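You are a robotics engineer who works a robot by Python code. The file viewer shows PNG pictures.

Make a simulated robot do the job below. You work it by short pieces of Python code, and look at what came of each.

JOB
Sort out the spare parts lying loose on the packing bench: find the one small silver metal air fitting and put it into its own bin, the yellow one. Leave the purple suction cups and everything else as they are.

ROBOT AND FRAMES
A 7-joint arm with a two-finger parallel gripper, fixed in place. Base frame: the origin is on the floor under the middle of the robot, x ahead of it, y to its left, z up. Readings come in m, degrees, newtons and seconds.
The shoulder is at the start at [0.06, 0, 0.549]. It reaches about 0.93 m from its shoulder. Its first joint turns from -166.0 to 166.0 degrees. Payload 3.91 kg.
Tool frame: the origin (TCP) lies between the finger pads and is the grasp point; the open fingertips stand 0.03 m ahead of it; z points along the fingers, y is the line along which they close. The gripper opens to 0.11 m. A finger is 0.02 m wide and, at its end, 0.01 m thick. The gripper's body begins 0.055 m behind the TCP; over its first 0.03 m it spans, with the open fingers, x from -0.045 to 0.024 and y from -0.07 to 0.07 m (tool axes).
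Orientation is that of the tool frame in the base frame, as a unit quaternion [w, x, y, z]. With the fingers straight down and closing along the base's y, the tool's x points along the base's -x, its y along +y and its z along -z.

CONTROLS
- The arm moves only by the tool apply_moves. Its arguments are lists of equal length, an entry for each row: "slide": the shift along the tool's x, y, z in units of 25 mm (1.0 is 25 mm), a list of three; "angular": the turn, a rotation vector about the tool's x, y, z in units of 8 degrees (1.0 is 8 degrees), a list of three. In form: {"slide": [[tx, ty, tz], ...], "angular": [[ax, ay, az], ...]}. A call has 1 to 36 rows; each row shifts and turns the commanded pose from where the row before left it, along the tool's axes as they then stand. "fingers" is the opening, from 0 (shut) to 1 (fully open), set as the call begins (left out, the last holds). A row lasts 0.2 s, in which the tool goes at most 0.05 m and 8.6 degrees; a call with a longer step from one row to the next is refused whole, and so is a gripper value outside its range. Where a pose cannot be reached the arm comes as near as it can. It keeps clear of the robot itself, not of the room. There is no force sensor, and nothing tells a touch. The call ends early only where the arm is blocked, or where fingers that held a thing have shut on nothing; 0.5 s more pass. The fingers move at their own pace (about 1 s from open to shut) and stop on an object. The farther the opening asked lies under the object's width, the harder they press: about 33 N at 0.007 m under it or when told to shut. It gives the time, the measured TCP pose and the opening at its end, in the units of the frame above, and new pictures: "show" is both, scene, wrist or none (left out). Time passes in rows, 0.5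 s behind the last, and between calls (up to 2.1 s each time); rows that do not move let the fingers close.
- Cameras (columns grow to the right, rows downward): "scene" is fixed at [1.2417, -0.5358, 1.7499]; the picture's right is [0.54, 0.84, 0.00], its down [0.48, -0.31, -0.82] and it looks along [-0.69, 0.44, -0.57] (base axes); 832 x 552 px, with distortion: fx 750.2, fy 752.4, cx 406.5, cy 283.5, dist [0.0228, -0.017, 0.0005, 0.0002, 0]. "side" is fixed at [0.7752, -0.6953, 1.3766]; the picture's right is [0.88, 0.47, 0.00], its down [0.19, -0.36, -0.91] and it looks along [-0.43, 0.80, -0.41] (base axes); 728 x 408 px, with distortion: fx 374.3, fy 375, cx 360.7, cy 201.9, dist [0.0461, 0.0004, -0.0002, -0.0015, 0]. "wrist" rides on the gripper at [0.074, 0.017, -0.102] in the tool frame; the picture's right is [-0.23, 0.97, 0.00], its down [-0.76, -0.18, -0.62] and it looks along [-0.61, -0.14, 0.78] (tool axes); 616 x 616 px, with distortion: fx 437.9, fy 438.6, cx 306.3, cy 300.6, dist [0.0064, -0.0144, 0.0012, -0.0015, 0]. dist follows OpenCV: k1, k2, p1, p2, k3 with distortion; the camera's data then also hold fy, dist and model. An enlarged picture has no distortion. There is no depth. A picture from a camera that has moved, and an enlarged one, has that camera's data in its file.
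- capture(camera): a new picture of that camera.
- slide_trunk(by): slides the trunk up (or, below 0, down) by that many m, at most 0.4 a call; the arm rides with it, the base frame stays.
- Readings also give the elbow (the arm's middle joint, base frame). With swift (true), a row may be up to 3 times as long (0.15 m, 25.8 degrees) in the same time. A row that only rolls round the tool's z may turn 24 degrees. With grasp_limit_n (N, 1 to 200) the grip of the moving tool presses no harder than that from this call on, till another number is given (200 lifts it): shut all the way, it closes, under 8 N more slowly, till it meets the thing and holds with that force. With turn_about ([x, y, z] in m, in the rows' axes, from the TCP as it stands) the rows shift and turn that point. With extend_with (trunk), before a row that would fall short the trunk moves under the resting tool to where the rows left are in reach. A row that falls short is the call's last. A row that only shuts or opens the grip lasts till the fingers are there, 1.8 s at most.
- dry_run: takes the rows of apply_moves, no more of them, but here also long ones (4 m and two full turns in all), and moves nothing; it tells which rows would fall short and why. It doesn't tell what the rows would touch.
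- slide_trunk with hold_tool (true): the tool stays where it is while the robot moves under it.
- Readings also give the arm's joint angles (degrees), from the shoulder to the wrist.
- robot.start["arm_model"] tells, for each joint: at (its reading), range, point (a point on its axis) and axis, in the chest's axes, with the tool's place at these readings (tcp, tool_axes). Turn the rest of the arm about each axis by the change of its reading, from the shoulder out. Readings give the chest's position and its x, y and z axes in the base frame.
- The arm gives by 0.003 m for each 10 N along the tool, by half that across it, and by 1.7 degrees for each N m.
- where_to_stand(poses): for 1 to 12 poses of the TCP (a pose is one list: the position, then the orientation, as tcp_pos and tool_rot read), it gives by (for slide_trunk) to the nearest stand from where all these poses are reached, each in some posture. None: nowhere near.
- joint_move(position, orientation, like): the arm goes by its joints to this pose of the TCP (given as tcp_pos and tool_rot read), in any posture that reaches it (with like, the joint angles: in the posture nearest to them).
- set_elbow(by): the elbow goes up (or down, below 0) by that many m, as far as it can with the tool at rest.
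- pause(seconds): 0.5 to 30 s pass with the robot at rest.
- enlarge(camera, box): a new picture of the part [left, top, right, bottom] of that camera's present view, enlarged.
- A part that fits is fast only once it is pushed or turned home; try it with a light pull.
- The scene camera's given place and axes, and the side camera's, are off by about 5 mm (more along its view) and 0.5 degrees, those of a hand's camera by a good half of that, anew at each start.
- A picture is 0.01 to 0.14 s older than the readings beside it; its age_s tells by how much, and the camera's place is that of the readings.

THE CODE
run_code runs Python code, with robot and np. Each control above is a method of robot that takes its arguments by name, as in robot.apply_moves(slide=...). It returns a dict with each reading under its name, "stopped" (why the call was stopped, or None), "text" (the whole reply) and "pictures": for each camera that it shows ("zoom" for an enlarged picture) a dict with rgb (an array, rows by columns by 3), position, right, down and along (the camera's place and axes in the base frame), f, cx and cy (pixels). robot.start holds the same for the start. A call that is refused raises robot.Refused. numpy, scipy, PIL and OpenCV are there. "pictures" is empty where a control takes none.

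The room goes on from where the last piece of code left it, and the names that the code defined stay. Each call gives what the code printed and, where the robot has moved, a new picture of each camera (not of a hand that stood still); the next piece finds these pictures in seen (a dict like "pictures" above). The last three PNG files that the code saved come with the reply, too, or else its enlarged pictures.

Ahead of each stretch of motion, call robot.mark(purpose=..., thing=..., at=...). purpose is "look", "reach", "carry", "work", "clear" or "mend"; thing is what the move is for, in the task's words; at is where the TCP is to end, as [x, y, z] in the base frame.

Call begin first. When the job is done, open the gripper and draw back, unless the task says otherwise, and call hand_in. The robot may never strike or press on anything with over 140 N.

Request:
begin()

```text
The code runs in /workdir/runs/start0.
time_s: 0.0
tcp_pos: [0.4911, -0.2714, 0.8305]
tool_rot: [-0.001, 0.001, 1.0, -0.001]
width: 0.1098
joint angles: [29.1, 27.6, -7.3, 38.8, 3.7, 113.7, -34.0]
elbow: [0.2392, -0.1045, 0.8639]
trunk travel left (down, up): [-0.104, 0.086]
chest position: [0.0012, 0.0007, 0.5477]
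chest axes: [[1.0, 0.0, -0.0021], [0.0, 1.0, 0.0004], [0.0021, -0.0004, 1.0]]
at 0 s; pictures: scene, wrist, side
```

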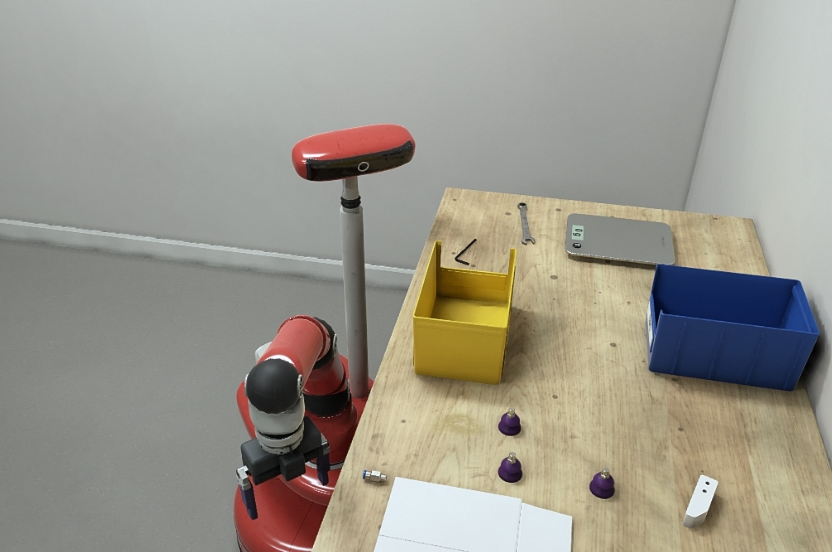

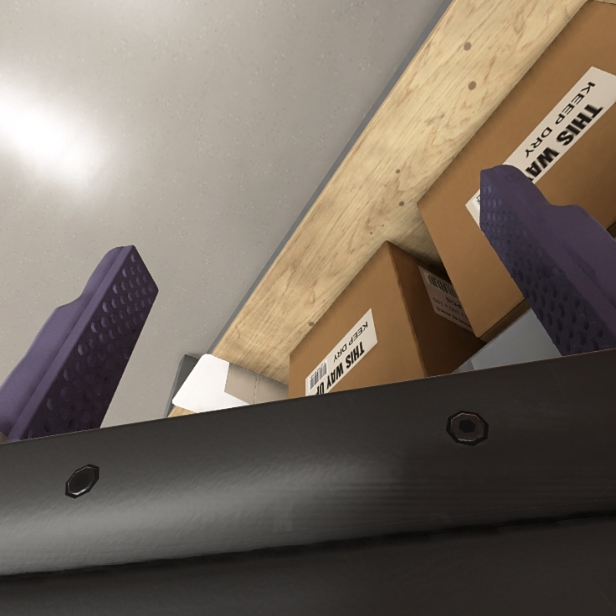

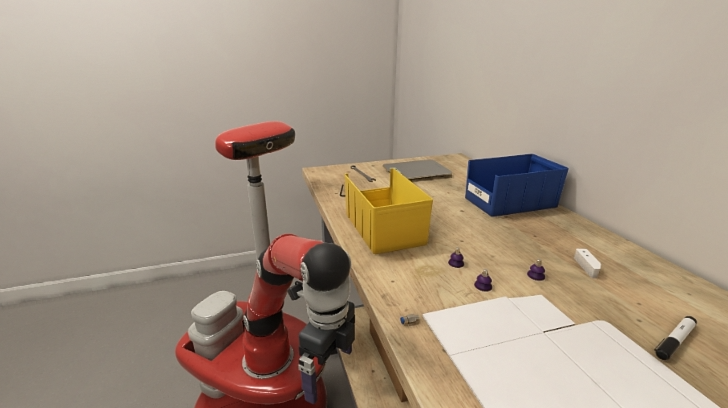

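```python
print(robot.start.keys())
print(robot.start['text'])
print(robot.start['arm_model'])
for k,v in robot.start['pictures'].items():
    print(k,{a:b for a,b in v.items() if a!='rgb'})
z1=robot.enlarge(camera='scene',box=[335,447,415,507])
z2=robot.enlarge(camera='side',box=[380,298,440,343])
z3=robot.enlarge(camera='scene',box=[380,220,560,400])
for z in (z1,z2,z3):
    print({a:b for a,b in z['pictures']['zoom'].items() if a!='rgb'}, z['pictures']['zoom']['rgb'].shape)
```

```text
dict_keys(['stopped', 'text', 'time_s', 'tcp_pos', 'tool_rot', 'width', 'joint angles', 'elbow', 'trunk travel left (down, up)', 'chest position', 'chest axes', 'pictures', 'arm_model'])
time_s: 0.0
tcp_pos: [0.4911, -0.2714, 0.8305]
tool_rot: [-0.001, 0.001, 1.0, -0.001]
width: 0.1098
joint angles: [29.1, 27.6, -7.3, 38.8, 3.7, 113.7, -34.0]
elbow: [0.2392, -0.1045, 0.8639]
trunk travel left (down, up): [-0.104, 0.086]
chest position: [0.0012, 0.0007, 0.5477]
chest axes: [[1.0, 0.0, -0.0021], [0.0, 1.0, 0.0004], [0.0021, -0.0004, 1.0]]
{'at': [29.06, 27.61, -7.32, 38.83, 3.75, 113.65, -34.03], 'range': [[-164.0, 164.0], [-84.0, 118.0], [-147.0, 147.0], [2.0, 147.0], [-164.0, 164.0], [-115.0, 115.0], [-172.0, 172.0]], 'point': [[0.0592, 0.0002, -0.1671], [0.0589, 0.0002, 0.0004], [0.1042, -0.025, 0.1], [0.2368, -0.1044, 0.315], [0.3092, -0.1505, 0.3944], [0.4873, -0.271, 0.4893], [0.4875, -0.271, 0.4193]], 'axis': [[0.0021, -0.0004, -1.0], [0.4857, 0.8741, 0.0006], [0.4033, -0.2248, 0.887], [0.5806, 0.8121, -0.0582], [0.7577, -0.5128, 0.4038], [0.5599, 0.8286, 0.0016], [0.0032, -0.0003, -1.0]], 'slides': [False, False, False, False, False, False, False], 'tcp': [0.4879, -0.2711, 0.2843], 'tool_axes': [[-1.0, 0.0004, -0.0032], [0.0004, 1.0, -0.0003], [0.0032, -0.0003, -1.0]]}
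scene {'position': array([ 1.2417, -0.5358,  1.7499]), 'right': array([0.5375, 0.8433, 0.    ]), 'down': array([ 0.4789, -0.3053, -0.8231]), 'along': array([-0.6941,  0.4424, -0.5679]), 'f': 750.2, 'cx': 406.5, 'cy': 283.5, 'fy': 752.4, 'dist': array([ 0.0228, -0.017 ,  0.0005,  0.0002,  0.    ]), 'model': 'radial', 'age_s': 0.033}
wrist {'position': array([ 0.4187, -0.2534,  0.9335]), 'right': array([ 2.278e-01,  9.738e-01, -7.000e-04]), 'down': array([ 0.7619, -0.1778,  0.6228]), 'along': array([ 0.6063, -0.1424, -0.7823]), 'f': 437.9, 'cx': 306.3, 'cy': 300.6, 'fy': 438.6, 'dist': array([ 0.0064, -0.0144,  0.0012, -0.0015,  0.    ]), 'model': 'radial', 'age_s': 0.022}
side {'position': array([ 0.7752, -0.6953,  1.3766]), 'right': array([0.8814, 0.4723, 0.    ]), 'down': array([ 0.1938, -0.3618, -0.9119]), 'along': array([-0.4307,  0.8038, -0.4104]), 'f': 374.3, 'cx': 360.7, 'cy': 201.9, 'fy': 375.0, 'dist': array([ 0.0461,  0.0004, -0.0002, -0.0015,  0.    ]), 'model': 'radial', 'age_s': 0.019}
{'position': array([ 1.2417, -0.5358,  1.7499]), 'right': array([0.5375, 0.8433, 0.    ]), 'down': array([ 0.4789, -0.3053, -0.8231]), 'along': array([-0.6941,  0.4424, -0.5679]), 'f': 6937.5, 'cx': 706.8, 'cy': -1505.5, 'age_s': 0.033} (550, 832, 3)
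{'position': array([ 0.7752, -0.6953,  1.3766]), 'right': array([0.8814, 0.4723, 0.    ]), 'down': array([ 0.1938, -0.3618, -0.9119]), 'along': array([-0.4307,  0.8038, -0.4104]), 'f': 3441.7, 'cx': -87.8, 'cy': -878.5, 'age_s': 0.019} (409, 728, 3)
{'position': array([ 1.2417, -0.5358,  1.7499]), 'right': array([0.5375, 0.8433, 0.    ]), 'down': array([ 0.4789, -0.3053, -0.8231]), 'along': array([-0.6941,  0.4424, -0.5679]), 'f': 2301.8, 'cx': 221.3, 'cy': 194.1, 'age_s': 0.033} (550, 832, 3)
at 0 s; pictures: 002_zoom.png, 003_zoom.png, 004_zoom.png
```

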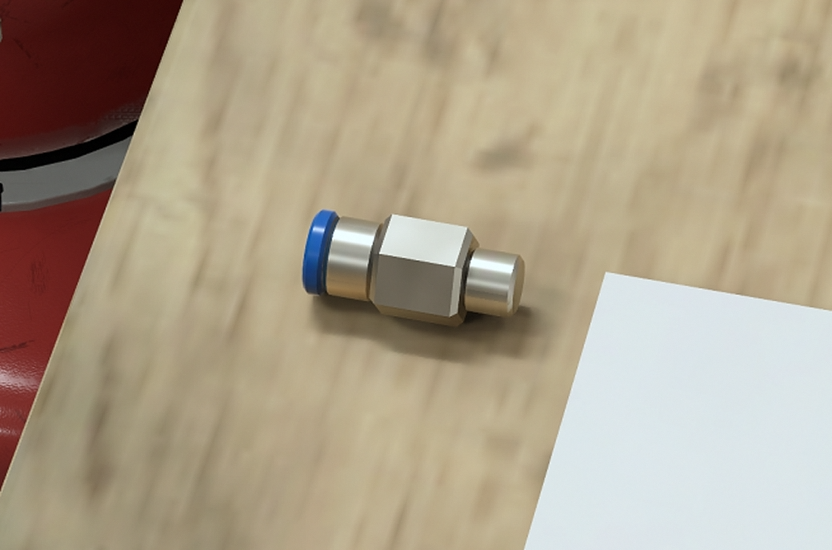

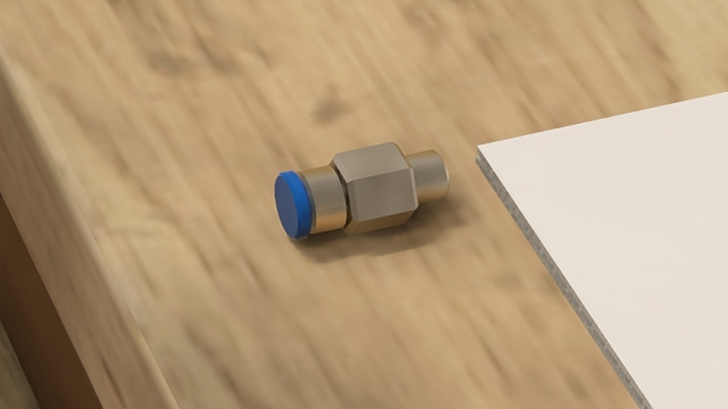

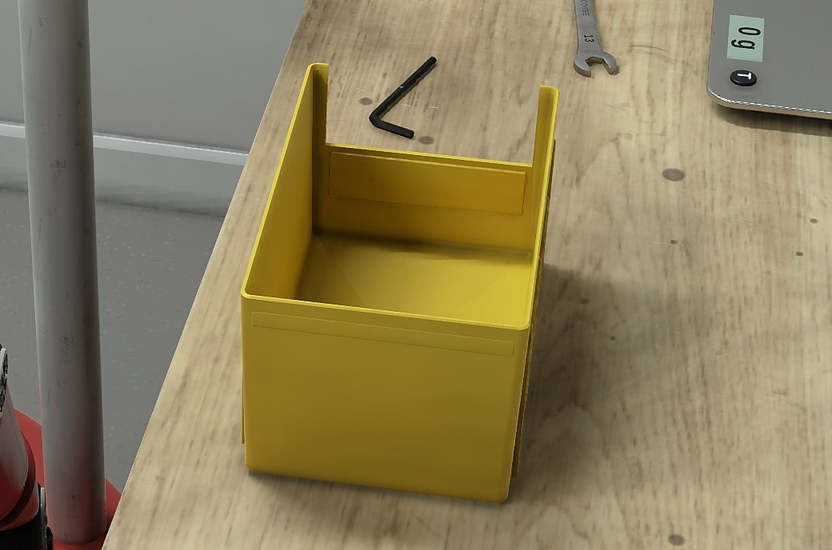

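```python
z4=robot.enlarge(camera='side',box=[325,155,465,265])
z5=robot.enlarge(camera='scene',box=[470,390,740,550])
z6=robot.enlarge(camera='side',box=[420,200,728,408])
import cv2
def ray(p,uv):
    if 'dist' in p and p.get('dist') is not None:
        K=np.array([[p['f'],0,p['cx']],[0,p.get('fy',p['f']),p['cy']],[0,0,1.]])
        x,y=cv2.undistortPoints(np.array([[uv]],float),K,np.array(p['dist'],float))[0,0]
    else:
        x=(uv[0]-p['cx'])/p['f'];y=(uv[1]-p['cy'])/p.get('fy',p['f'])
    d=x*np.array(p['right'])+y*np.array(p['down'])+np.array(p['along'])
    return np.array(p['position']),d/np.linalg.norm(d)
def tri(*obs):
    A=np.zeros((3,3));b=np.zeros(3);rs=[ray(p,uv) for p,uv in obs]
    for o,d in rs:
        M=np.eye(3)-np.outer(d,d);A+=M;b+=M@o
    X=np.linalg.solve(A,b)
    return X.round(4),[round(float(np.linalg.norm(np.cross(X-o,d))),4) for o,d in rs]
def onz(p,uv,z):
    o,d=ray(p,uv);return (o+d*(z-o[2])/d[2]).round(4)
def proj(p,X):
    v=np.array(X)-p['position'];c=np.array([v@p['right'],v@p['down'],v@p['along']])
    K=np.array([[p['f'],0,p['cx']],[0,p.get('fy',p['f']),p['cy']],[0,0,1.]])
    return cv2.projectPoints(c[None],np.zeros(3),np.zeros(3),K,np.array(p.get('dist',np.zeros(5)),float))[0].ravel()
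P=lambda z:z['pictures']['zoom']
print('card corner',tri((P(z1),(606,272)),(P(z2),(477,146))))
print('knot',tri((P(z1),(500,153)),(P(z2),(330,107))))
print('hex centre',tri((P(z1),(422,270)),(P(z2),(376,187))))
print('blue',tri((P(z1),(318,252)),(P(z2),(291,205))))
print('thread end',tri((P(z1),(518,286)),(P(z2),(440,172))))
```

```text
card corner (array([ 0.6143, -0.1546,  0.9025]), [0.0025, 0.0025])
knot (array([ 0.5825, -0.1548,  0.8999]), [0.0025, 0.0025])
hex centre (array([ 0.6023, -0.1808,  0.9074]), [0.0026, 0.0026])
blue (array([ 0.5889, -0.1918,  0.9057]), [0.0024, 0.0024])
thread end (array([ 0.6115, -0.1689,  0.9056]), [0.0024, 0.0024])
at 0 s; pictures: 005_zoom.png, 006_zoom.png, 007_zoom.png
```

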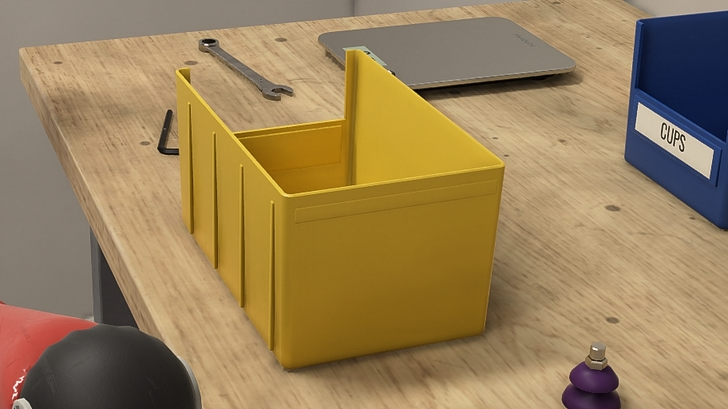

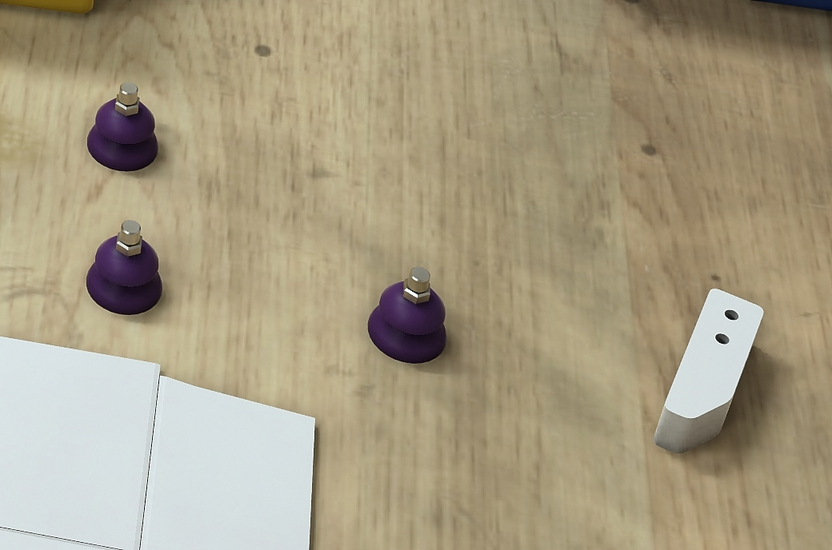

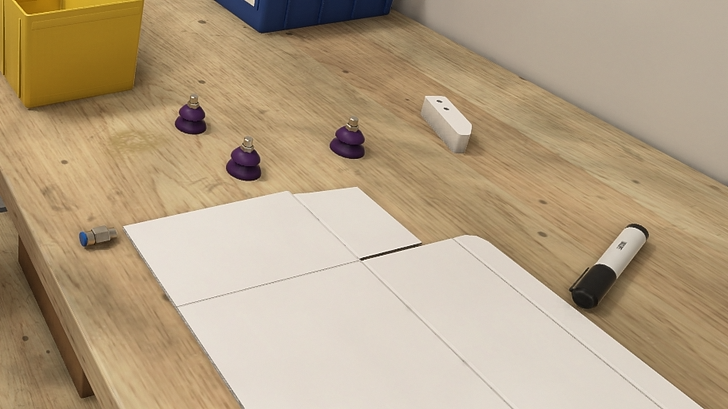

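```python
S=robot.start['pictures']
for n,a,b in [('top near left',(244,293),(285,196)),('top near right',(527,328),(503,164)),('top far left',(311,66),(178,70)),('top far right',(557,88),(359,48)),('bot near left',(247,470),(285,367)),('bot near right',(508,500),(484,333)),('front lip right',(531,165),(345,120))]:
    print(n,tri((P(z3),a),(P(z4),b)))
print('knot',tri((P(z3),(673,175)),(P(z4),(613,208))))
for uv in [(184,0),(0,492)]: print('edge',onz(P(z1),uv,0.9))
for uv in [(447,187),(313,548)]: print('edge',onz(S['scene'],uv,0.9))
print('corner',tri((S['scene'],(447,187)),(S['side'],(302,168))))
for a,b in [((128,88),(193,96)),((131,226),(248,139)),((420,274),(354,119))]: print('cup',tri((P(z5),a),(P(z6),b)))
z7=robot.enlarge(camera='scene',box=[215,400,355,530])
z8=robot.enlarge(camera='side',box=[270,290,390,408])
```

```text
top near left (array([ 0.4392, -0.0093,  1.0214]), [0.003, 0.003])
top near right (array([0.5409, 0.0973, 1.0215]), [0.0021, 0.0021])
top far left (array([0.2726, 0.1472, 1.0233]), [0.0029, 0.0029])
top far right (array([0.3718, 0.256 , 1.0235]), [0.0027, 0.0027])
bot near left (array([ 0.4409, -0.008 ,  0.9001]), [0.0024, 0.0024])
bot near right (array([0.5362, 0.1   , 0.8966]), [0.0036, 0.0036])
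front lip right (array([0.3649, 0.2478, 0.966 ]), [0.004, 0.004])
knot (array([0.5721, 0.1675, 1.0336]), [0.064, 0.064])
edge [ 0.5237 -0.1799  0.9   ]
edge [ 0.5966 -0.2522  0.9   ]
edge [-0.0937  0.433   0.9   ]
edge [ 0.653  -0.3069  0.9   ]
corner (array([-0.0998,  0.4396,  0.8913]), [0.0041, 0.0041])
cup (array([0.6217, 0.0504, 0.9359]), [0.0025, 0.0025])
cup (array([ 0.6938, -0.0065,  0.936 ]), [0.0028, 0.0028])
cup (array([0.7866, 0.0859, 0.9358]), [0.0027, 0.0027])
at 0 s; pictures: 008_zoom.png, 009_zoom.png
```

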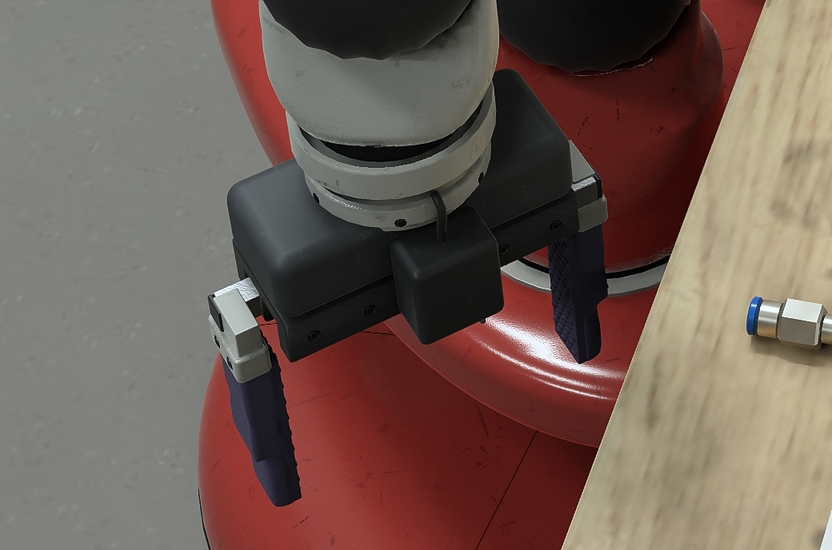

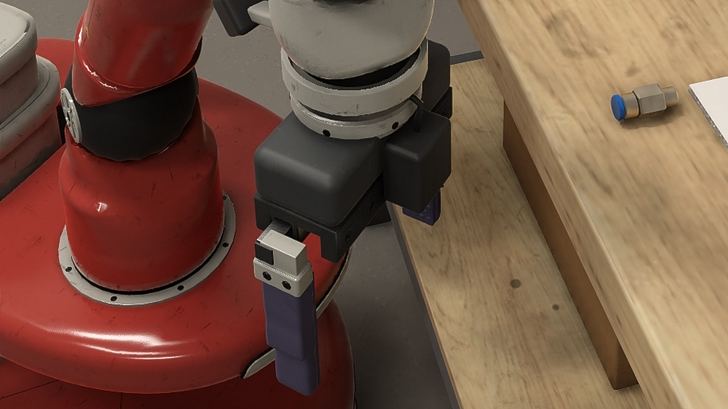

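```python
from scipy.spatial.transform import Rotation as Ro, Slerp
from scipy.optimize import least_squares
from PIL import Image, ImageDraw
def q2R(q): return Ro.from_quat([q[1],q[2],q[3],q[0]]).as_matrix()
def R2q(R):
    q=Ro.from_matrix(R).as_quat();return [float(q[3]),float(q[0]),float(q[1]),float(q[2])]
p0=np.array(robot.start['tcp_pos']);R0=q2R(robot.start['tool_rot'])
z9=robot.enlarge(camera='side',box=[275,265,365,345])
def overlay(pic,p,R,boxes,name):
    im=Image.fromarray(pic['rgb']).convert('RGB');d=ImageDraw.Draw(im)
    for lo,hi,col in boxes:
        C=np.array([[x,y,z] for x in (lo[0],hi[0]) for y in (lo[1],hi[1]) for z in (lo[2],hi[2])])
        U=[proj(pic,p+R@c) for c in C]
        for i in range(8):
            for j in range(i):
                if bin(i^j).count('1')==1: d.line([tuple(U[i]),tuple(U[j])],fill=col)
    im.save(name)
boxes=[((-.01,.055,-.04),(.01,.065,.03),'lime'),((-.01,-.065,-.04),(.01,-.055,.03),'lime'),((-.024,-.062,-.11),(.024,.062,-.055),'cyan'),((.072,.015,-.104),(.076,.019,-.1),'yellow')]
overlay(P(z7),p0,R0,boxes,'a.png');overlay(P(z8),p0,R0,boxes,'b.png');overlay(P(z9),p0,R0,boxes,'c.png')
print(onz(P(z1),(391,214),0.9153),onz(P(z1),(467,226),0.9153),onz(P(z1),(380,253),0.9153),onz(P(z1),(456,266),0.9153))
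print(onz(P(z2),(338,153),0.9153),onz(P(z2),(393,142),0.9153),onz(P(z2),(355,180),0.9153),onz(P(z2),(410,168),0.9153))
```

```text
[ 0.5931 -0.1808  0.9153] [ 0.6016 -0.172   0.9153] [ 0.599  -0.1862  0.9153] [ 0.6075 -0.1776  0.9153]
[ 0.5974 -0.1867  0.9153] [ 0.6057 -0.1786  0.9153] [ 0.6031 -0.1923  0.9153] [ 0.6113 -0.1841  0.9153]
at 0 s; pictures: a.png, b.png, c.png
```

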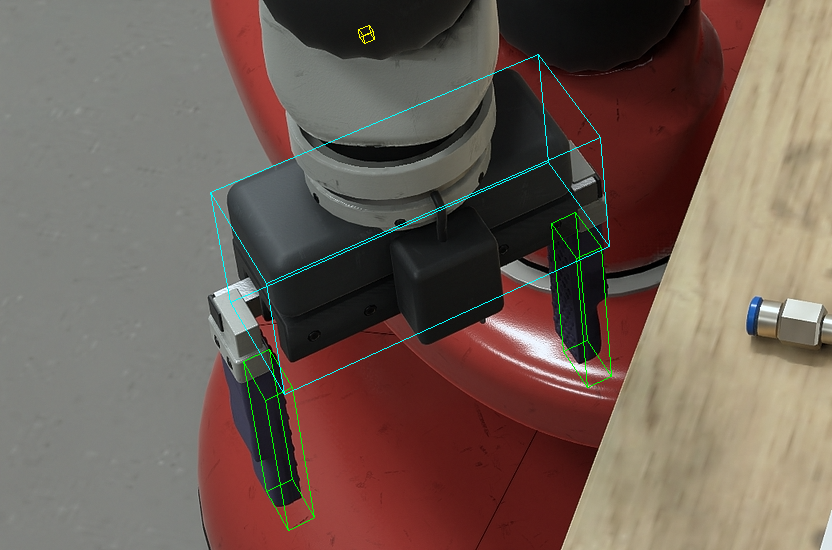

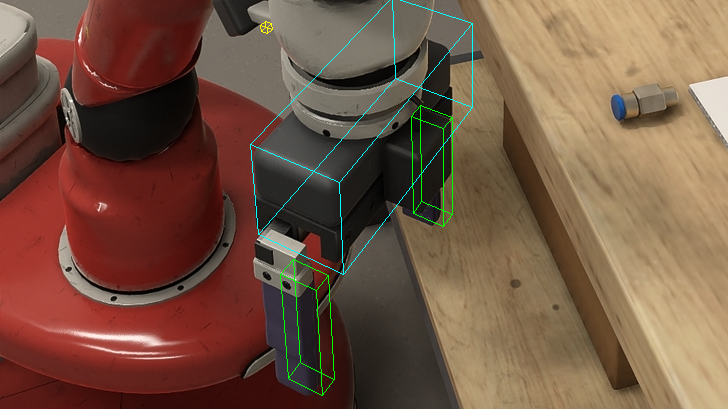

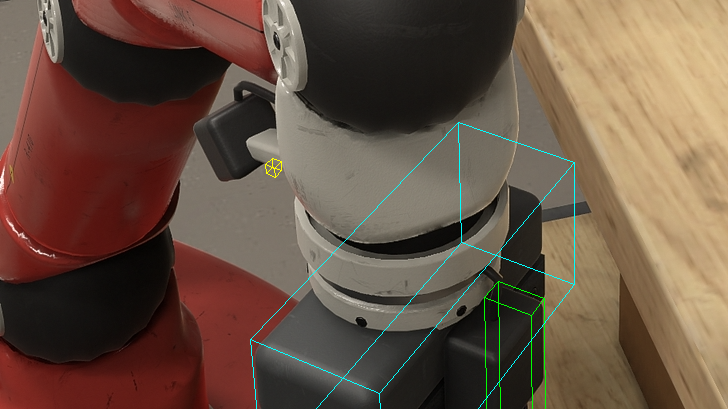

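```python
za=robot.enlarge(camera='scene',box=[228,440,338,525])
zb=robot.enlarge(camera='side',box=[290,345,365,408])
overlay(S['wrist'],p0,R0,boxes[:2],'c.png')
Image.fromarray(P(za)['rgb']).resize((1664,1100),Image.LANCZOS).point(lambda v:int(255*(v/255)**0.6)).save('a.png')
Image.fromarray(P(zb)['rgb']).resize((1456,818),Image.LANCZOS).point(lambda v:int(255*(v/255)**0.6)).save('b.png')
```

```text
at 0 s; pictures: c.png, a.png, b.png
```

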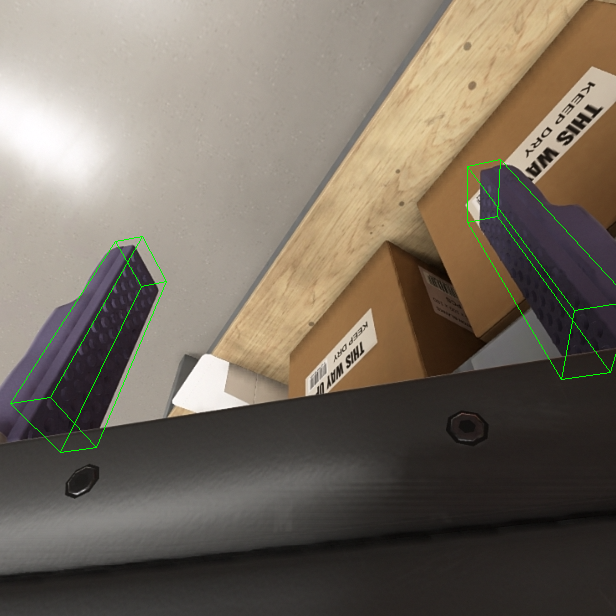

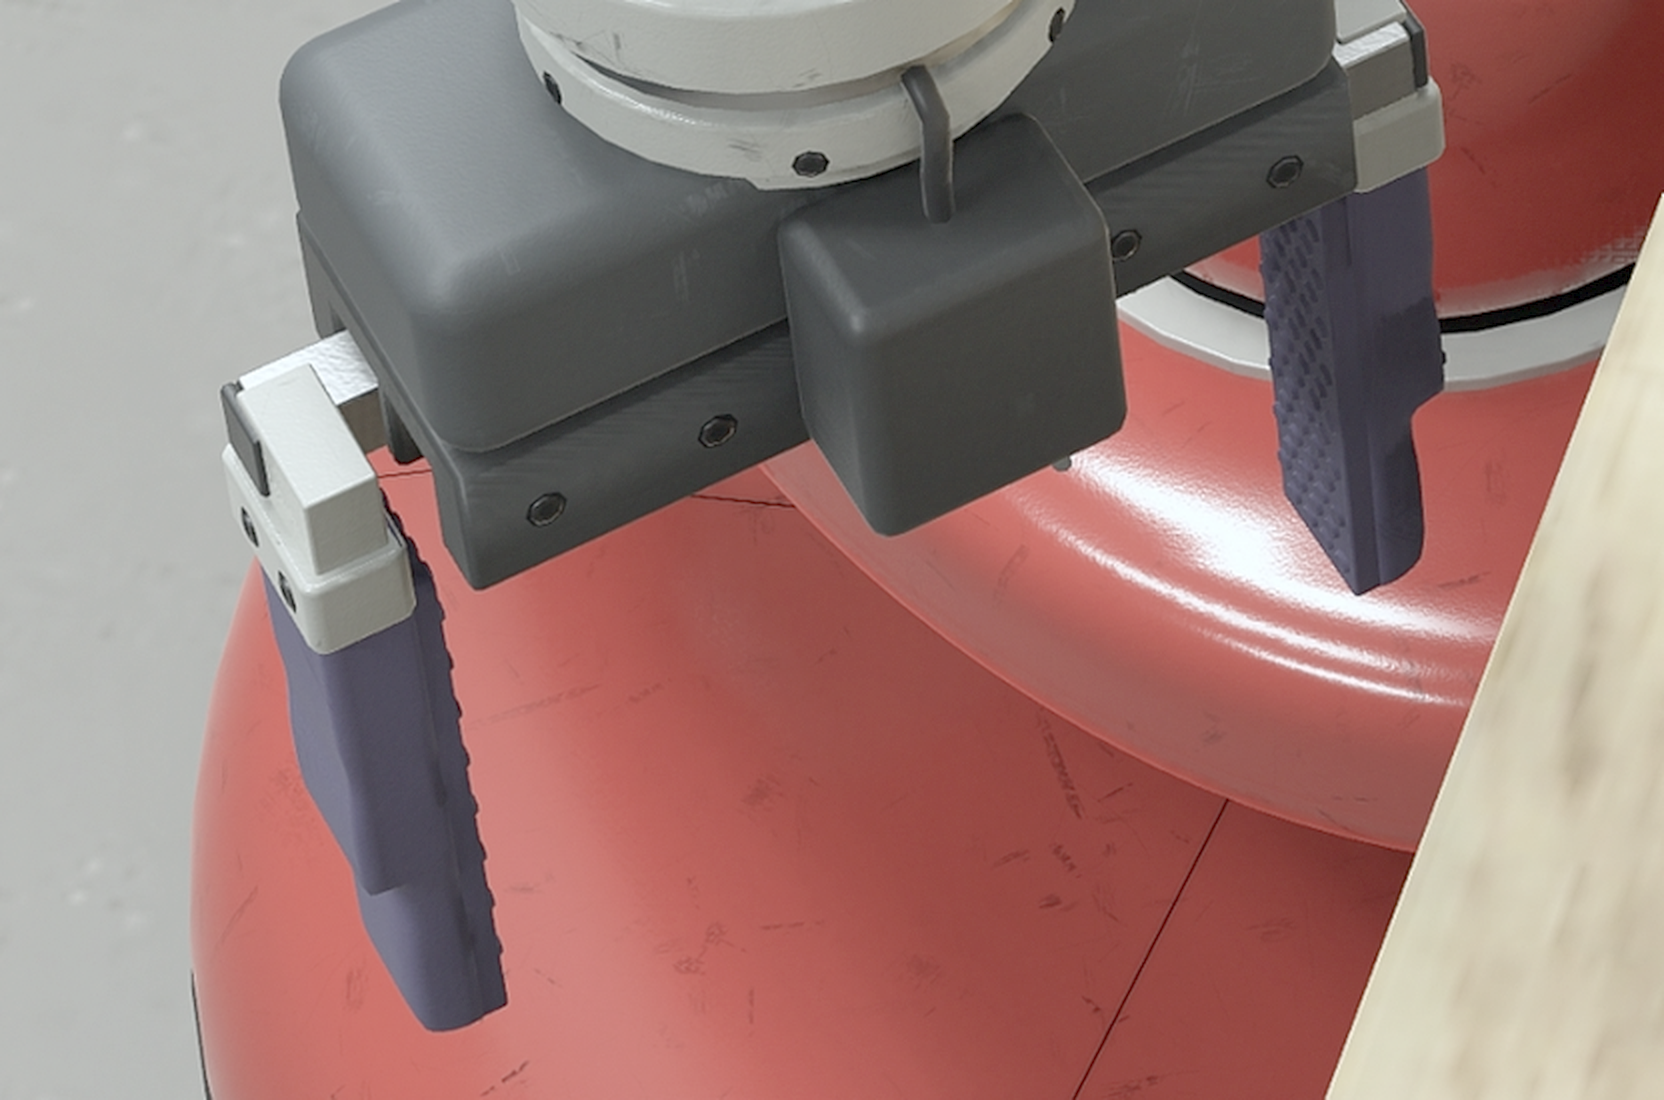

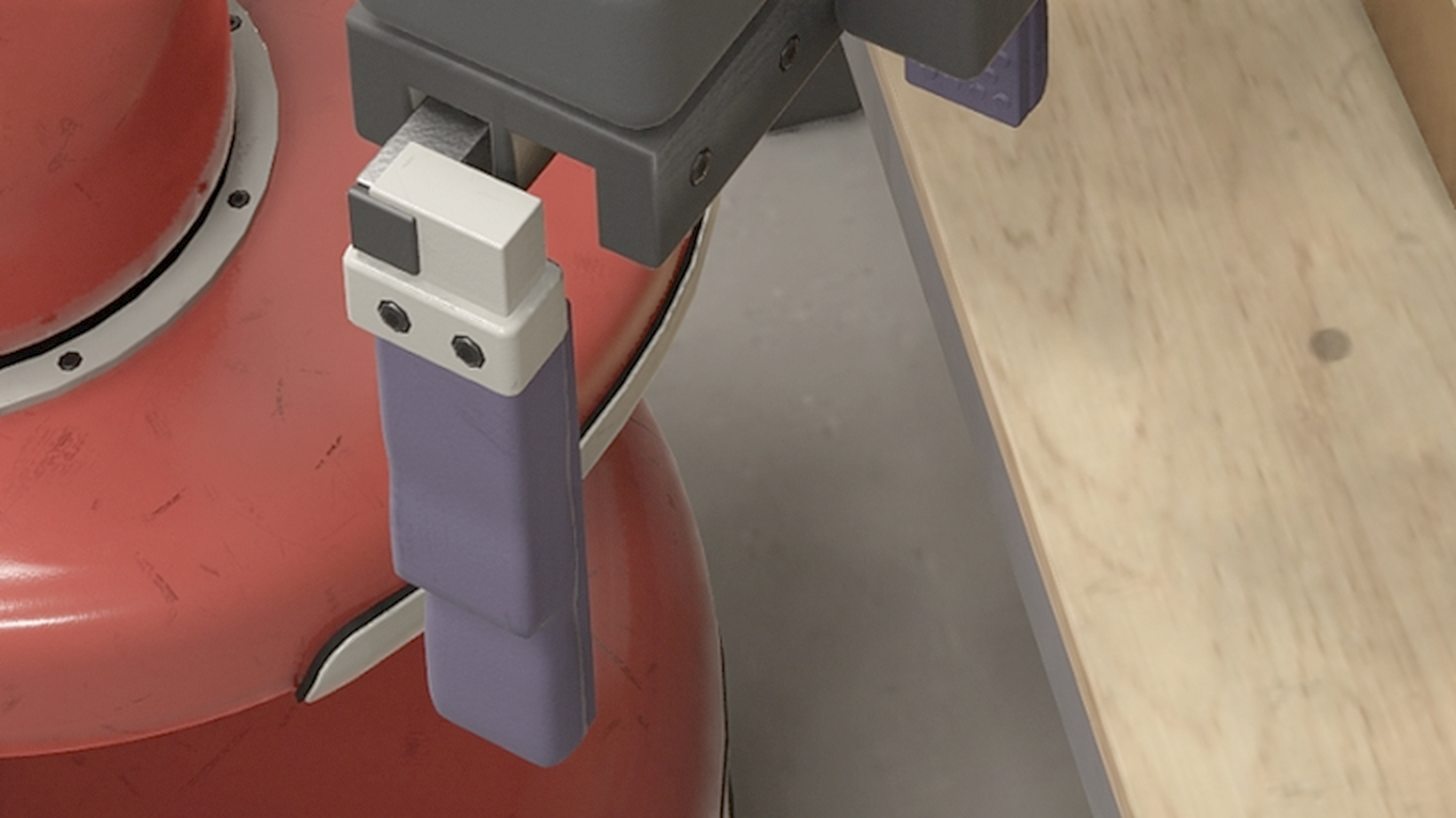

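```python
def corr(pic,c):
    # c: 6 offsets in camera axes
    B=np.array([pic['right'],pic['down'],pic['along']]).T
    U,_,Vt=np.linalg.svd(B);B=U@Vt
    B2=B@Ro.from_rotvec(c[3:]).as_matrix()
    q=dict(pic);q['position']=np.array(pic['position'])+B@c[:3];q['right'],q['down'],q['along']=B2.T
    return q
h=lambda u,v:(u/2-.25,v/2-.25)
ties={'card':[('scene',P(z1),(606,272)),('side',P(z2),(477,146))],
'knot':[('scene',P(z1),(500,153)),('side',P(z2),(330,107))],
'h1':[('scene',P(z1),(391,214)),('side',P(z2),(338,153))],
'h2':[('scene',P(z1),(467,226)),('side',P(z2),(393,142))],
'h3':[('scene',P(z1),(380,253)),('side',P(z2),(355,180))],
'h4':[('scene',P(z1),(456,266)),('side',P(z2),(410,168))],
'bNL':[('scene',P(z3),(244,293)),('side',P(z4),(285,196))],
'bNR':[('scene',P(z3),(527,328)),('side',P(z4),(503,164))],
'bFL':[('scene',P(z3),(311,66)),('side',P(z4),(178,70))],
'bFR':[('scene',P(z3),(557,88)),('side',P(z4),(359,48))],
'c1':[('scene',P(z5),(128,88)),('side',P(z6),(193,96))],
'c2':[('scene',P(z5),(131,226)),('side',P(z6),(248,139))],
'c3':[('scene',P(z5),(420,274)),('side',P(z6),(354,119))],
's1':[('scene',P(za),h(546,508)),('side',P(zb),h(701,166))],
's2':[('scene',P(za),h(717,431)),('side',P(zb),h(789,52))],
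'w1':[('scene',P(za),h(303,510)),('side',P(zb),h(503,248))],
'w2':[('scene',P(za),h(309,364)),('side',P(zb),h(411,142))],
'body':[('scene',P(za),h(478,590)),('side',P(zb),h(655,268))]}
# finger corners: (sx, sy, tcp, R, width, cam, pic, uv)
fing=[(-1,-1,p0,R0,.1098,'scene',P(za),h(508,1003)),(-1,1,p0,R0,.1098,'scene',P(za),h(1358,596)),(1,1,p0,R0,.1098,'scene',P(za),h(1284,497)),
(-1,-1,p0,R0,.1098,'side',P(zb),h(597,715)),(-1,1,p0,R0,.1098,'side',P(zb),h(1015,127)),(1,1,p0,R0,.1098,'side',P(zb),h(905,81)),
(-1,-1,p0,R0,.1098,'wrist',S['wrist'],(158,290)),(-1,1,p0,R0,.1098,'wrist',S['wrist'],(480,226)),(1,1,p0,R0,.1098,'wrist',S['wrist'],(481,170)),(1,-1,p0,R0,.1098,'wrist',S['wrist'],(134,245))]
cams=['scene','side','wrist']
def bundle(verbose=True):
    names=list(ties)
    X0=np.concatenate([tri(*[(p,uv) for c,p,uv in ties[n]])[0] for n in names])
    def unpack(x): return {c:x[6*i:6*i+6] for i,c in enumerate(cams)},x[18:21],{n:x[21+3*i:24+3*i] for i,n in enumerate(names)}
    def e(c,pic,uv,X):
        q=corr(pic,c);o,d=ray(q,uv);v=X-o;r=v-d*(v@d);return np.array([r@q['right'],r@q['down']])
    def res(x):
        C,g,X=unpack(x);r=[]
        for c in cams:
            k=.55 if c=='wrist' else 1
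            r+=list(C[c][:3]/(np.array([.004,.004,.007])*k))+list(C[c][3:]/(np.radians(.4)*k))
        r+=list(g/np.array([.001,.002,.001]))
        for n in names:
            s=.0012 if n[0] in 'bc' and n!='card' else .0004
            for c,p,uv in ties[n]: r+=list(e(C[c],p,uv,X[n])/s)
        for sx,sy,p,R,w,c,pic,uv in fing:
            r+=list(e(C[c],pic,uv,p+R@np.array([sx*(.01+g[0]),sy*(w/2+g[1]),.03+g[2]]))/.0005)
        return np.array(r)
    s=least_squares(res,np.concatenate([np.zeros(21),X0]),x_scale=.001)
    C,g,X=unpack(s.x);cov=np.linalg.inv(s.jac.T@s.jac);sd=unpack(np.sqrt(np.diag(cov)))[2]
    if verbose:
        print('cost',2*s.cost,len(s.fun)-len(s.x),'max',abs(s.fun).max(),'g',g.round(4))
        for c in cams: print(c,(C[c][:3]*1000).round(1),np.degrees(C[c][3:]).round(2))
        for n in names: print(n,X[n].round(4),sd[n].round(4))
    return C,g,X
C,g,X=bundle()
for n in ['s1','s2','w1','w2','body']: print(n,(R0.T@(X[n]-p0)).round(4))
```

```text
cost 11.09951305863592 38 max 1.7194757707041757 g [-0.0004  0.001  -0.0007]
scene [ 0.6  1.4 -2.4] [-0.26  0.22  0.12]
side [ 1.4 -0.6 -0.7] [ 0.04  0.4  -0.05]
wrist [-0.5 -2.6  6.6] [ 0.07 -0.02  0.07]
card [ 0.6224 -0.1549  0.9039] [0.0012 0.0012 0.0018]
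knot [ 0.5908 -0.1551  0.9014] [0.0011 0.0012 0.0017]
h1 [ 0.6022 -0.1816  0.9143] [0.0012 0.0011 0.0018]
h2 [ 0.6104 -0.1728  0.9138] [0.0012 0.0012 0.0018]
h3 [ 0.6078 -0.1869  0.914 ] [0.0012 0.0011 0.0018]
h4 [ 0.616  -0.1781  0.9135] [0.0012 0.0012 0.0018]
bNL [ 0.4494 -0.0108  1.0231] [0.0025 0.0029 0.0028]
bNR [0.5511 0.0949 1.0234] [0.0024 0.0035 0.003 ]
bFL [0.286  0.1441 1.0254] [0.0036 0.0041 0.0032]
bFR [0.3848 0.2519 1.0258] [0.0034 0.0047 0.0034]
c1 [0.6313 0.0484 0.9381] [0.0021 0.0032 0.003 ]
c2 [ 0.7025 -0.008   0.938 ] [0.002  0.0029 0.003 ]
c3 [0.7955 0.0834 0.9382] [0.0023 0.0035 0.0034]
s1 [ 0.5145 -0.3176  0.8954] [0.0011 0.0009 0.0017]
s2 [ 0.5144 -0.2968  0.8952] [0.0011 0.0008 0.0017]
w1 [ 0.5013 -0.3407  0.8969] [0.0012 0.0009 0.0018]
w2 [ 0.4813 -0.3318  0.896 ] [0.0012 0.0009 0.0018]
body [ 0.5131 -0.3263  0.8859] [0.0024 0.0018 0.0034]
s1 [-0.0234 -0.0463 -0.0649]
s2 [-0.0232 -0.0255 -0.0647]
w1 [-0.0102 -0.0694 -0.0663]
w2 [ 0.0098 -0.0605 -0.0654]
body [-0.022  -0.0549 -0.0553]
at 0 s; pictures: none, as the robot has not moved
```

```python
AM=robot.start['arm_model'];at=np.array(AM['at']);rng=np.array(AM['range']);pts=np.array(AM['point']);axs=np.array(AM['axis']);axs/=np.linalg.norm(axs,axis=1)[:,None]
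ch0=np.array(robot.start['chest position']);CA=np.array(robot.start['chest axes']).T
def fk(q,tr=0.):
    R=np.eye(3);t=np.zeros(3);J=[]
    Rs=Ro.from_rotvec(axs*np.radians(np.array(q)-at)[:,None]).as_matrix()
    for i in range(7):
        J.append(R@pts[i]+t)
        t=R@(pts[i]-Rs[i]@pts[i])+t;R=R@Rs[i]
    w=lambda v:CA@v+ch0+[0,0,tr]
    return w(R@np.array(AM['tcp'])+t),CA@R@np.array(AM['tool_axes']).T,np.array([w(j) for j in J])
print(fk(at)[0])
def ik(p,R,q0,tr,wreg=2e-5):
    q0=np.clip(q0,rng[:,0]+.01,rng[:,1]-.01)
    def r(q):
        a,b,_=fk(q,tr);return np.r_[a-p,.2*Ro.from_matrix(b@R.T).as_rotvec(),wreg*(q-q0)]
    s=least_squares(r,q0,bounds=(rng[:,0],rng[:,1]),max_nfev=80);return s.x,np.linalg.norm(s.fun[:6])
Rd=np.diag([-1.,1,-1])
def ori(yaw,pitch,roll=0):
    # yaw about z; pitch leans the fingers toward azimuth yaw; roll leans them toward yaw-90
    return Ro.from_euler('z',yaw,degrees=True).as_matrix()@Ro.from_euler('x',-roll,degrees=True).as_matrix()@Ro.from_euler('y',-pitch,degrees=True).as_matrix()@Rd
F=np.array([.609,-.180,.9075])
for roll in (0,5,10):
  for pitch in (20,25,30,35,40,45):
    R=ori(47,pitch,roll);out=[]
    for dz in (0,.03):
        tip=F+[0,0,dz];q,e=ik(tip-.03*R[:,2],R,at,.086);out+=[q.round(0),round(e,4)]
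    print(roll,pitch,*out)
for pitch in (0,25,30,35,40):
    R=ori(47,pitch);print(pitch,robot.where_to_stand(poses=[list(F-.03*R[:,2])+R2q(R)])['text'])
```

```text
[ 0.48969703 -0.27051372  0.83086697]
0 20 [ 29.  42.  19.  13.   6. 115. -59.] 0.0113 [ 27.  40.   5.  12.  19. 115. -60.] 0.0268
0 25 [ 29.  42.   8.  12.  20. 115. -60.] 0.0043 [ 29.  40.   6.  12.  22. 114. -59.] 0.0196
0 30 [ 32.  37.  10.  24.  23. 108. -62.] 0.0 [ 31.  41.   9.  12.  25. 113. -59.] 0.0122
0 35 [ 35.  33.  11.  35.  28. 101. -65.] 0.0 [ 33.  41.  13.  12.  27. 112. -58.] 0.0045
0 40 [ 38.  30.  11.  42.  34.  97. -68.] 0.0 [ 37.  36.  14.  25.  31. 105. -61.] 0.0
0 45 [ 40.  28.  10.  48.  39.  93. -72.] 0.0 [ 40.  32.  13.  36.  37.  99. -66.] 0.0
5 20 [ 26.  41.   5.  13.  15. 114. -63.] 0.0006 [ 26.  39.   4.  12.  17. 113. -62.] 0.0162
5 25 [ 30.  33.   8.  29.  18. 104. -65.] 0.0 [ 28.  40.   7.  12.  19. 112. -62.] 0.0094
5 30 [ 33.  30.   9.  37.  23.  98. -68.] 0.0 [ 31.  40.  10.  12.  22. 111. -61.] 0.0025
5 35 [ 35.  27.   9.  43.  28.  94. -70.] 0.0 [ 35.  33.  11.  27.  26. 103. -65.] 0.0
5 40 [ 38.  26.   9.  49.  34.  91. -74.] 0.0 [ 37.  30.  11.  37.  32.  97. -68.] 0.0
5 45 [ 39.  24.   9.  53.  40.  88. -77.] 0.0 [ 40.  27.  11.  43.  38.  93. -72.] 0.0
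10 20 [ 27.  30.   5.  35.  13.  99. -67.] 0.0 [ 25.  39.   4.  12.  14. 111. -64.] 0.0052
10 25 [ 30.  27.   7.  41.  18.  95. -69.] 0.0 [ 28.  35.   7.  20.  17. 107. -65.] 0.0
10 30 [ 32.  25.   7.  46.  23.  91. -72.] 0.0 [ 32.  30.   8.  32.  22.  99. -68.] 0.0
10 35 [ 35.  23.   7.  51.  28.  88. -75.] 0.0 [ 35.  27.   9.  39.  27.  94. -71.] 0.0
10 40 [ 37.  22.   7.  55.  34.  85. -78.] 0.0 [ 37.  25.   9.  45.  33.  91. -74.] 0.0
10 45 [ 39.  21.   7.  58.  40.  83. -82.] 0.0 [ 39.  23.   9.  50.  39.  88. -77.] 0.0
0 by: None
25 by: None
30 by: None
35 by: None
40 by: None
at 0 s; pictures: scene, wrist, side
```

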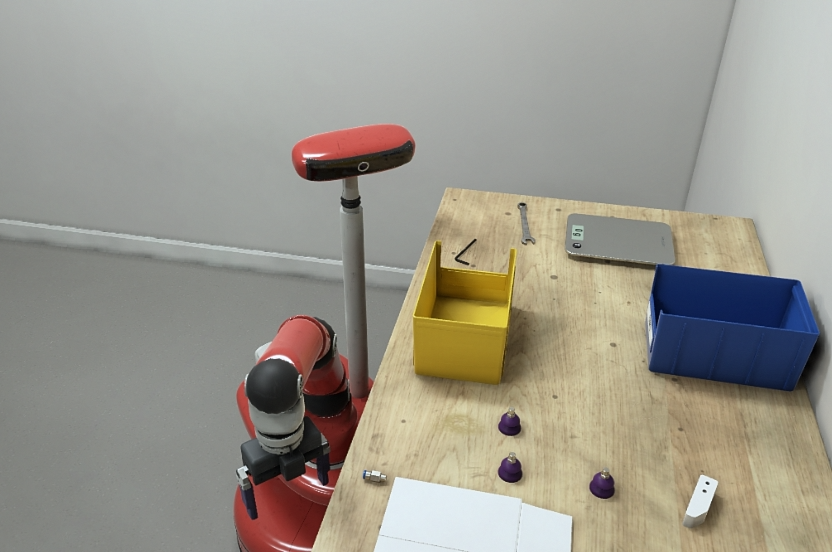

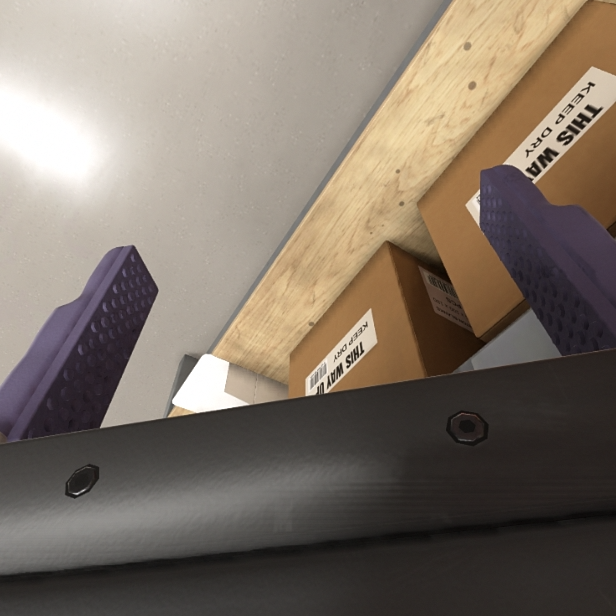

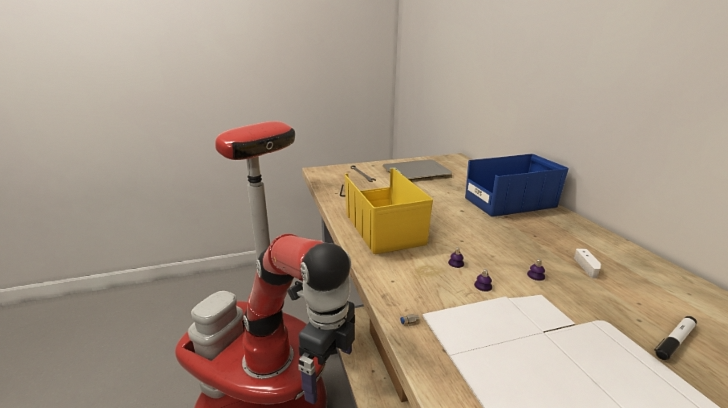

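```python
import time
t=time.time()
for roll,pitch in [(0,45),(0,50),(0,55),(5,35),(5,40),(5,45),(10,25),(10,30),(10,35),(10,40),(15,20),(15,30),(30,0),(30,15)]:
    R=ori(47,pitch,roll);print(roll,pitch,robot.where_to_stand(poses=[list(F-.03*R[:,2])+R2q(R)])['text'], ik(F-.03*R[:,2],R,at,.086)[0].round(0))
print(time.time()-t)
def rows(poses,p,R):
    sl=[];an=[]
    for p2,R2 in poses:
        sl.append((R.T@(p2-p)/.025).tolist());an.append((np.degrees(Ro.from_matrix(R.T@R2).as_rotvec())/8).tolist());p,R=p2,R2
    return dict(slide=sl,angular=an)
R=ori(47,35,5)
print(robot.dry_run(**rows([(F-.03*R[:,2]-[0,0,.086],R)],p0,R0))['text'])
R=ori(47,35,0)
print(robot.dry_run(**rows([(F-.03*R[:,2]-[0,0,.086],R)],p0,R0))['text'])
R=ori(47,30,0)
print(robot.dry_run(**rows([(F-.03*R[:,2]-[0,0,.086],R)],p0,R0))['text'])
R=ori(47,25,0)
print(robot.dry_run(**rows([(F-.03*R[:,2]-[0,0,.086],R)],p0,R0))['text'])
```

```text
0 45 by: None [ 40.  28.  10.  48.  39.  93. -72.]
0 50 by: None [ 42.  26.  10.  53.  45.  90. -75.]
0 55 by: None [ 43.  25.   9.  58.  51.  88. -79.]
5 35 by: None [ 35.  27.   9.  43.  28.  94. -70.]
5 40 by: None [ 38.  26.   9.  49.  34.  91. -74.]
5 45 by: None [ 39.  24.   9.  53.  40.  88. -77.]
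10 25 by: None [ 30.  27.   7.  41.  18.  95. -69.]
10 30 by: None [ 32.  25.   7.  46.  23.  91. -72.]
10 35 by: None [ 35.  23.   7.  51.  28.  88. -75.]
10 40 by: None [ 37.  22.   7.  55.  34.  85. -78.]
15 20 by: None [ 27.  24.   5.  45.  12.  90. -70.]
15 30 by: None [ 32.  21.   6.  53.  23.  84. -76.]
30 0 by: None [ 13.  18.   2.  56. -16.  80. -60.]
30 15 by: None [ 22.  13.   4.  64.   1.  70. -70.]
1.0712175369262695
every row is in reach
every row is in reach
every row is in reach
would fall short: row 1 (row 1: joint 6 at its end (1 is at the shoulder); short by 0.011 m and 4.0 degrees; the last pose is in reach with the trunk moved by 0.05 m; with extend_with the robot looks for a place from which the rows are in reach)
at 0 s; pictures: scene, wrist, side
```

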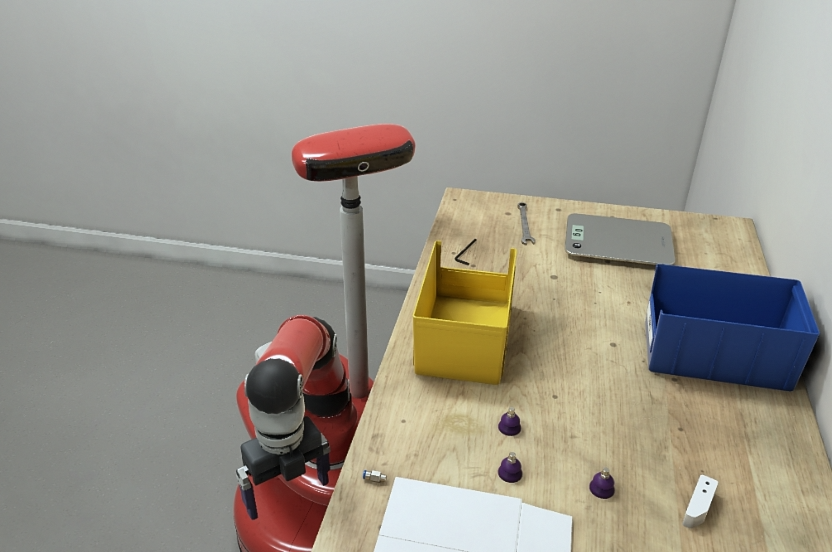

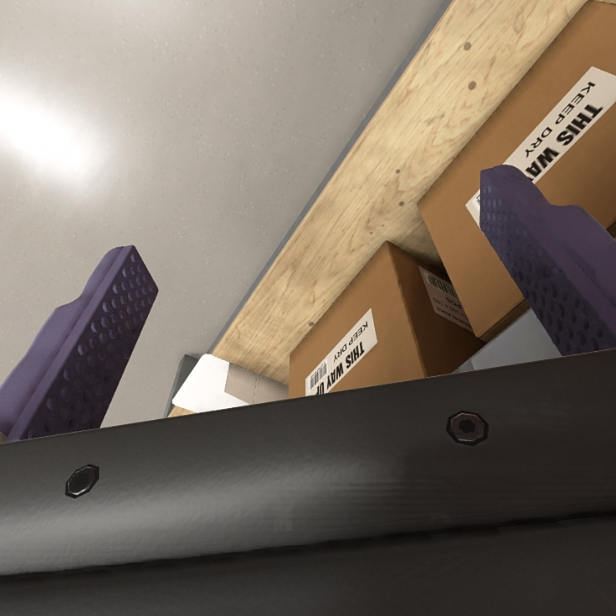

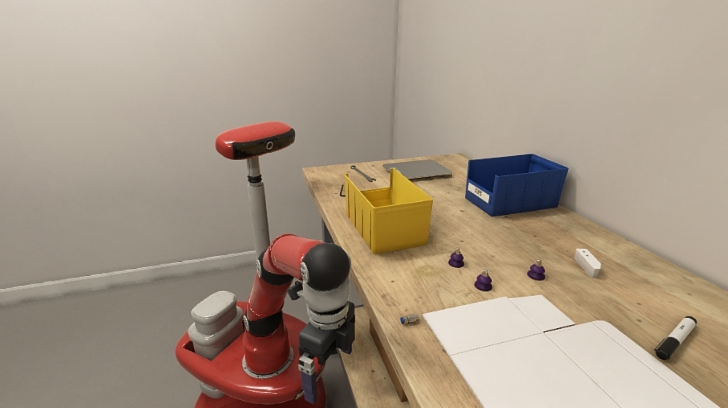

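```python
R=ori(47,35,5)
for dz in (.12,.1,.08,.06,.04,.03,.02,.01,0):
    print(dz,robot.where_to_stand(poses=[[float(v) for v in F-.03*R[:,2]-[0,0,dz]]+R2q(R)])['text'])
print(robot.where_to_stand(poses=[list(p0)+R2q(R0)])['text'])
print(robot.dry_run(**rows([(F-.03*R[:,2],R)],p0,R0))['text'])
zc=robot.enlarge(camera='side',box=[160,220,440,408])
zd=robot.enlarge(camera='scene',box=[200,300,440,552])
ze=robot.enlarge(camera='side',box=[275,268,325,308])
```

```text
0.12 by: 0.0
0.1 by: 0.0
0.08 by: None
0.06 by: None
0.04 by: None
0.03 by: None
0.02 by: None
0.01 by: None
0 by: None
by: None
would fall short: row 1 (row 1: joint 6 at its end (1 is at the shoulder); short by 0.089 m and 32.0 degrees; the last pose is in reach with the trunk moved by 0.05 m; with extend_with the robot looks for a place from which the rows are in reach)
at 0 s; pictures: scene, wrist, side, 049_zoom.png, 050_zoom.png, 051_zoom.png
```

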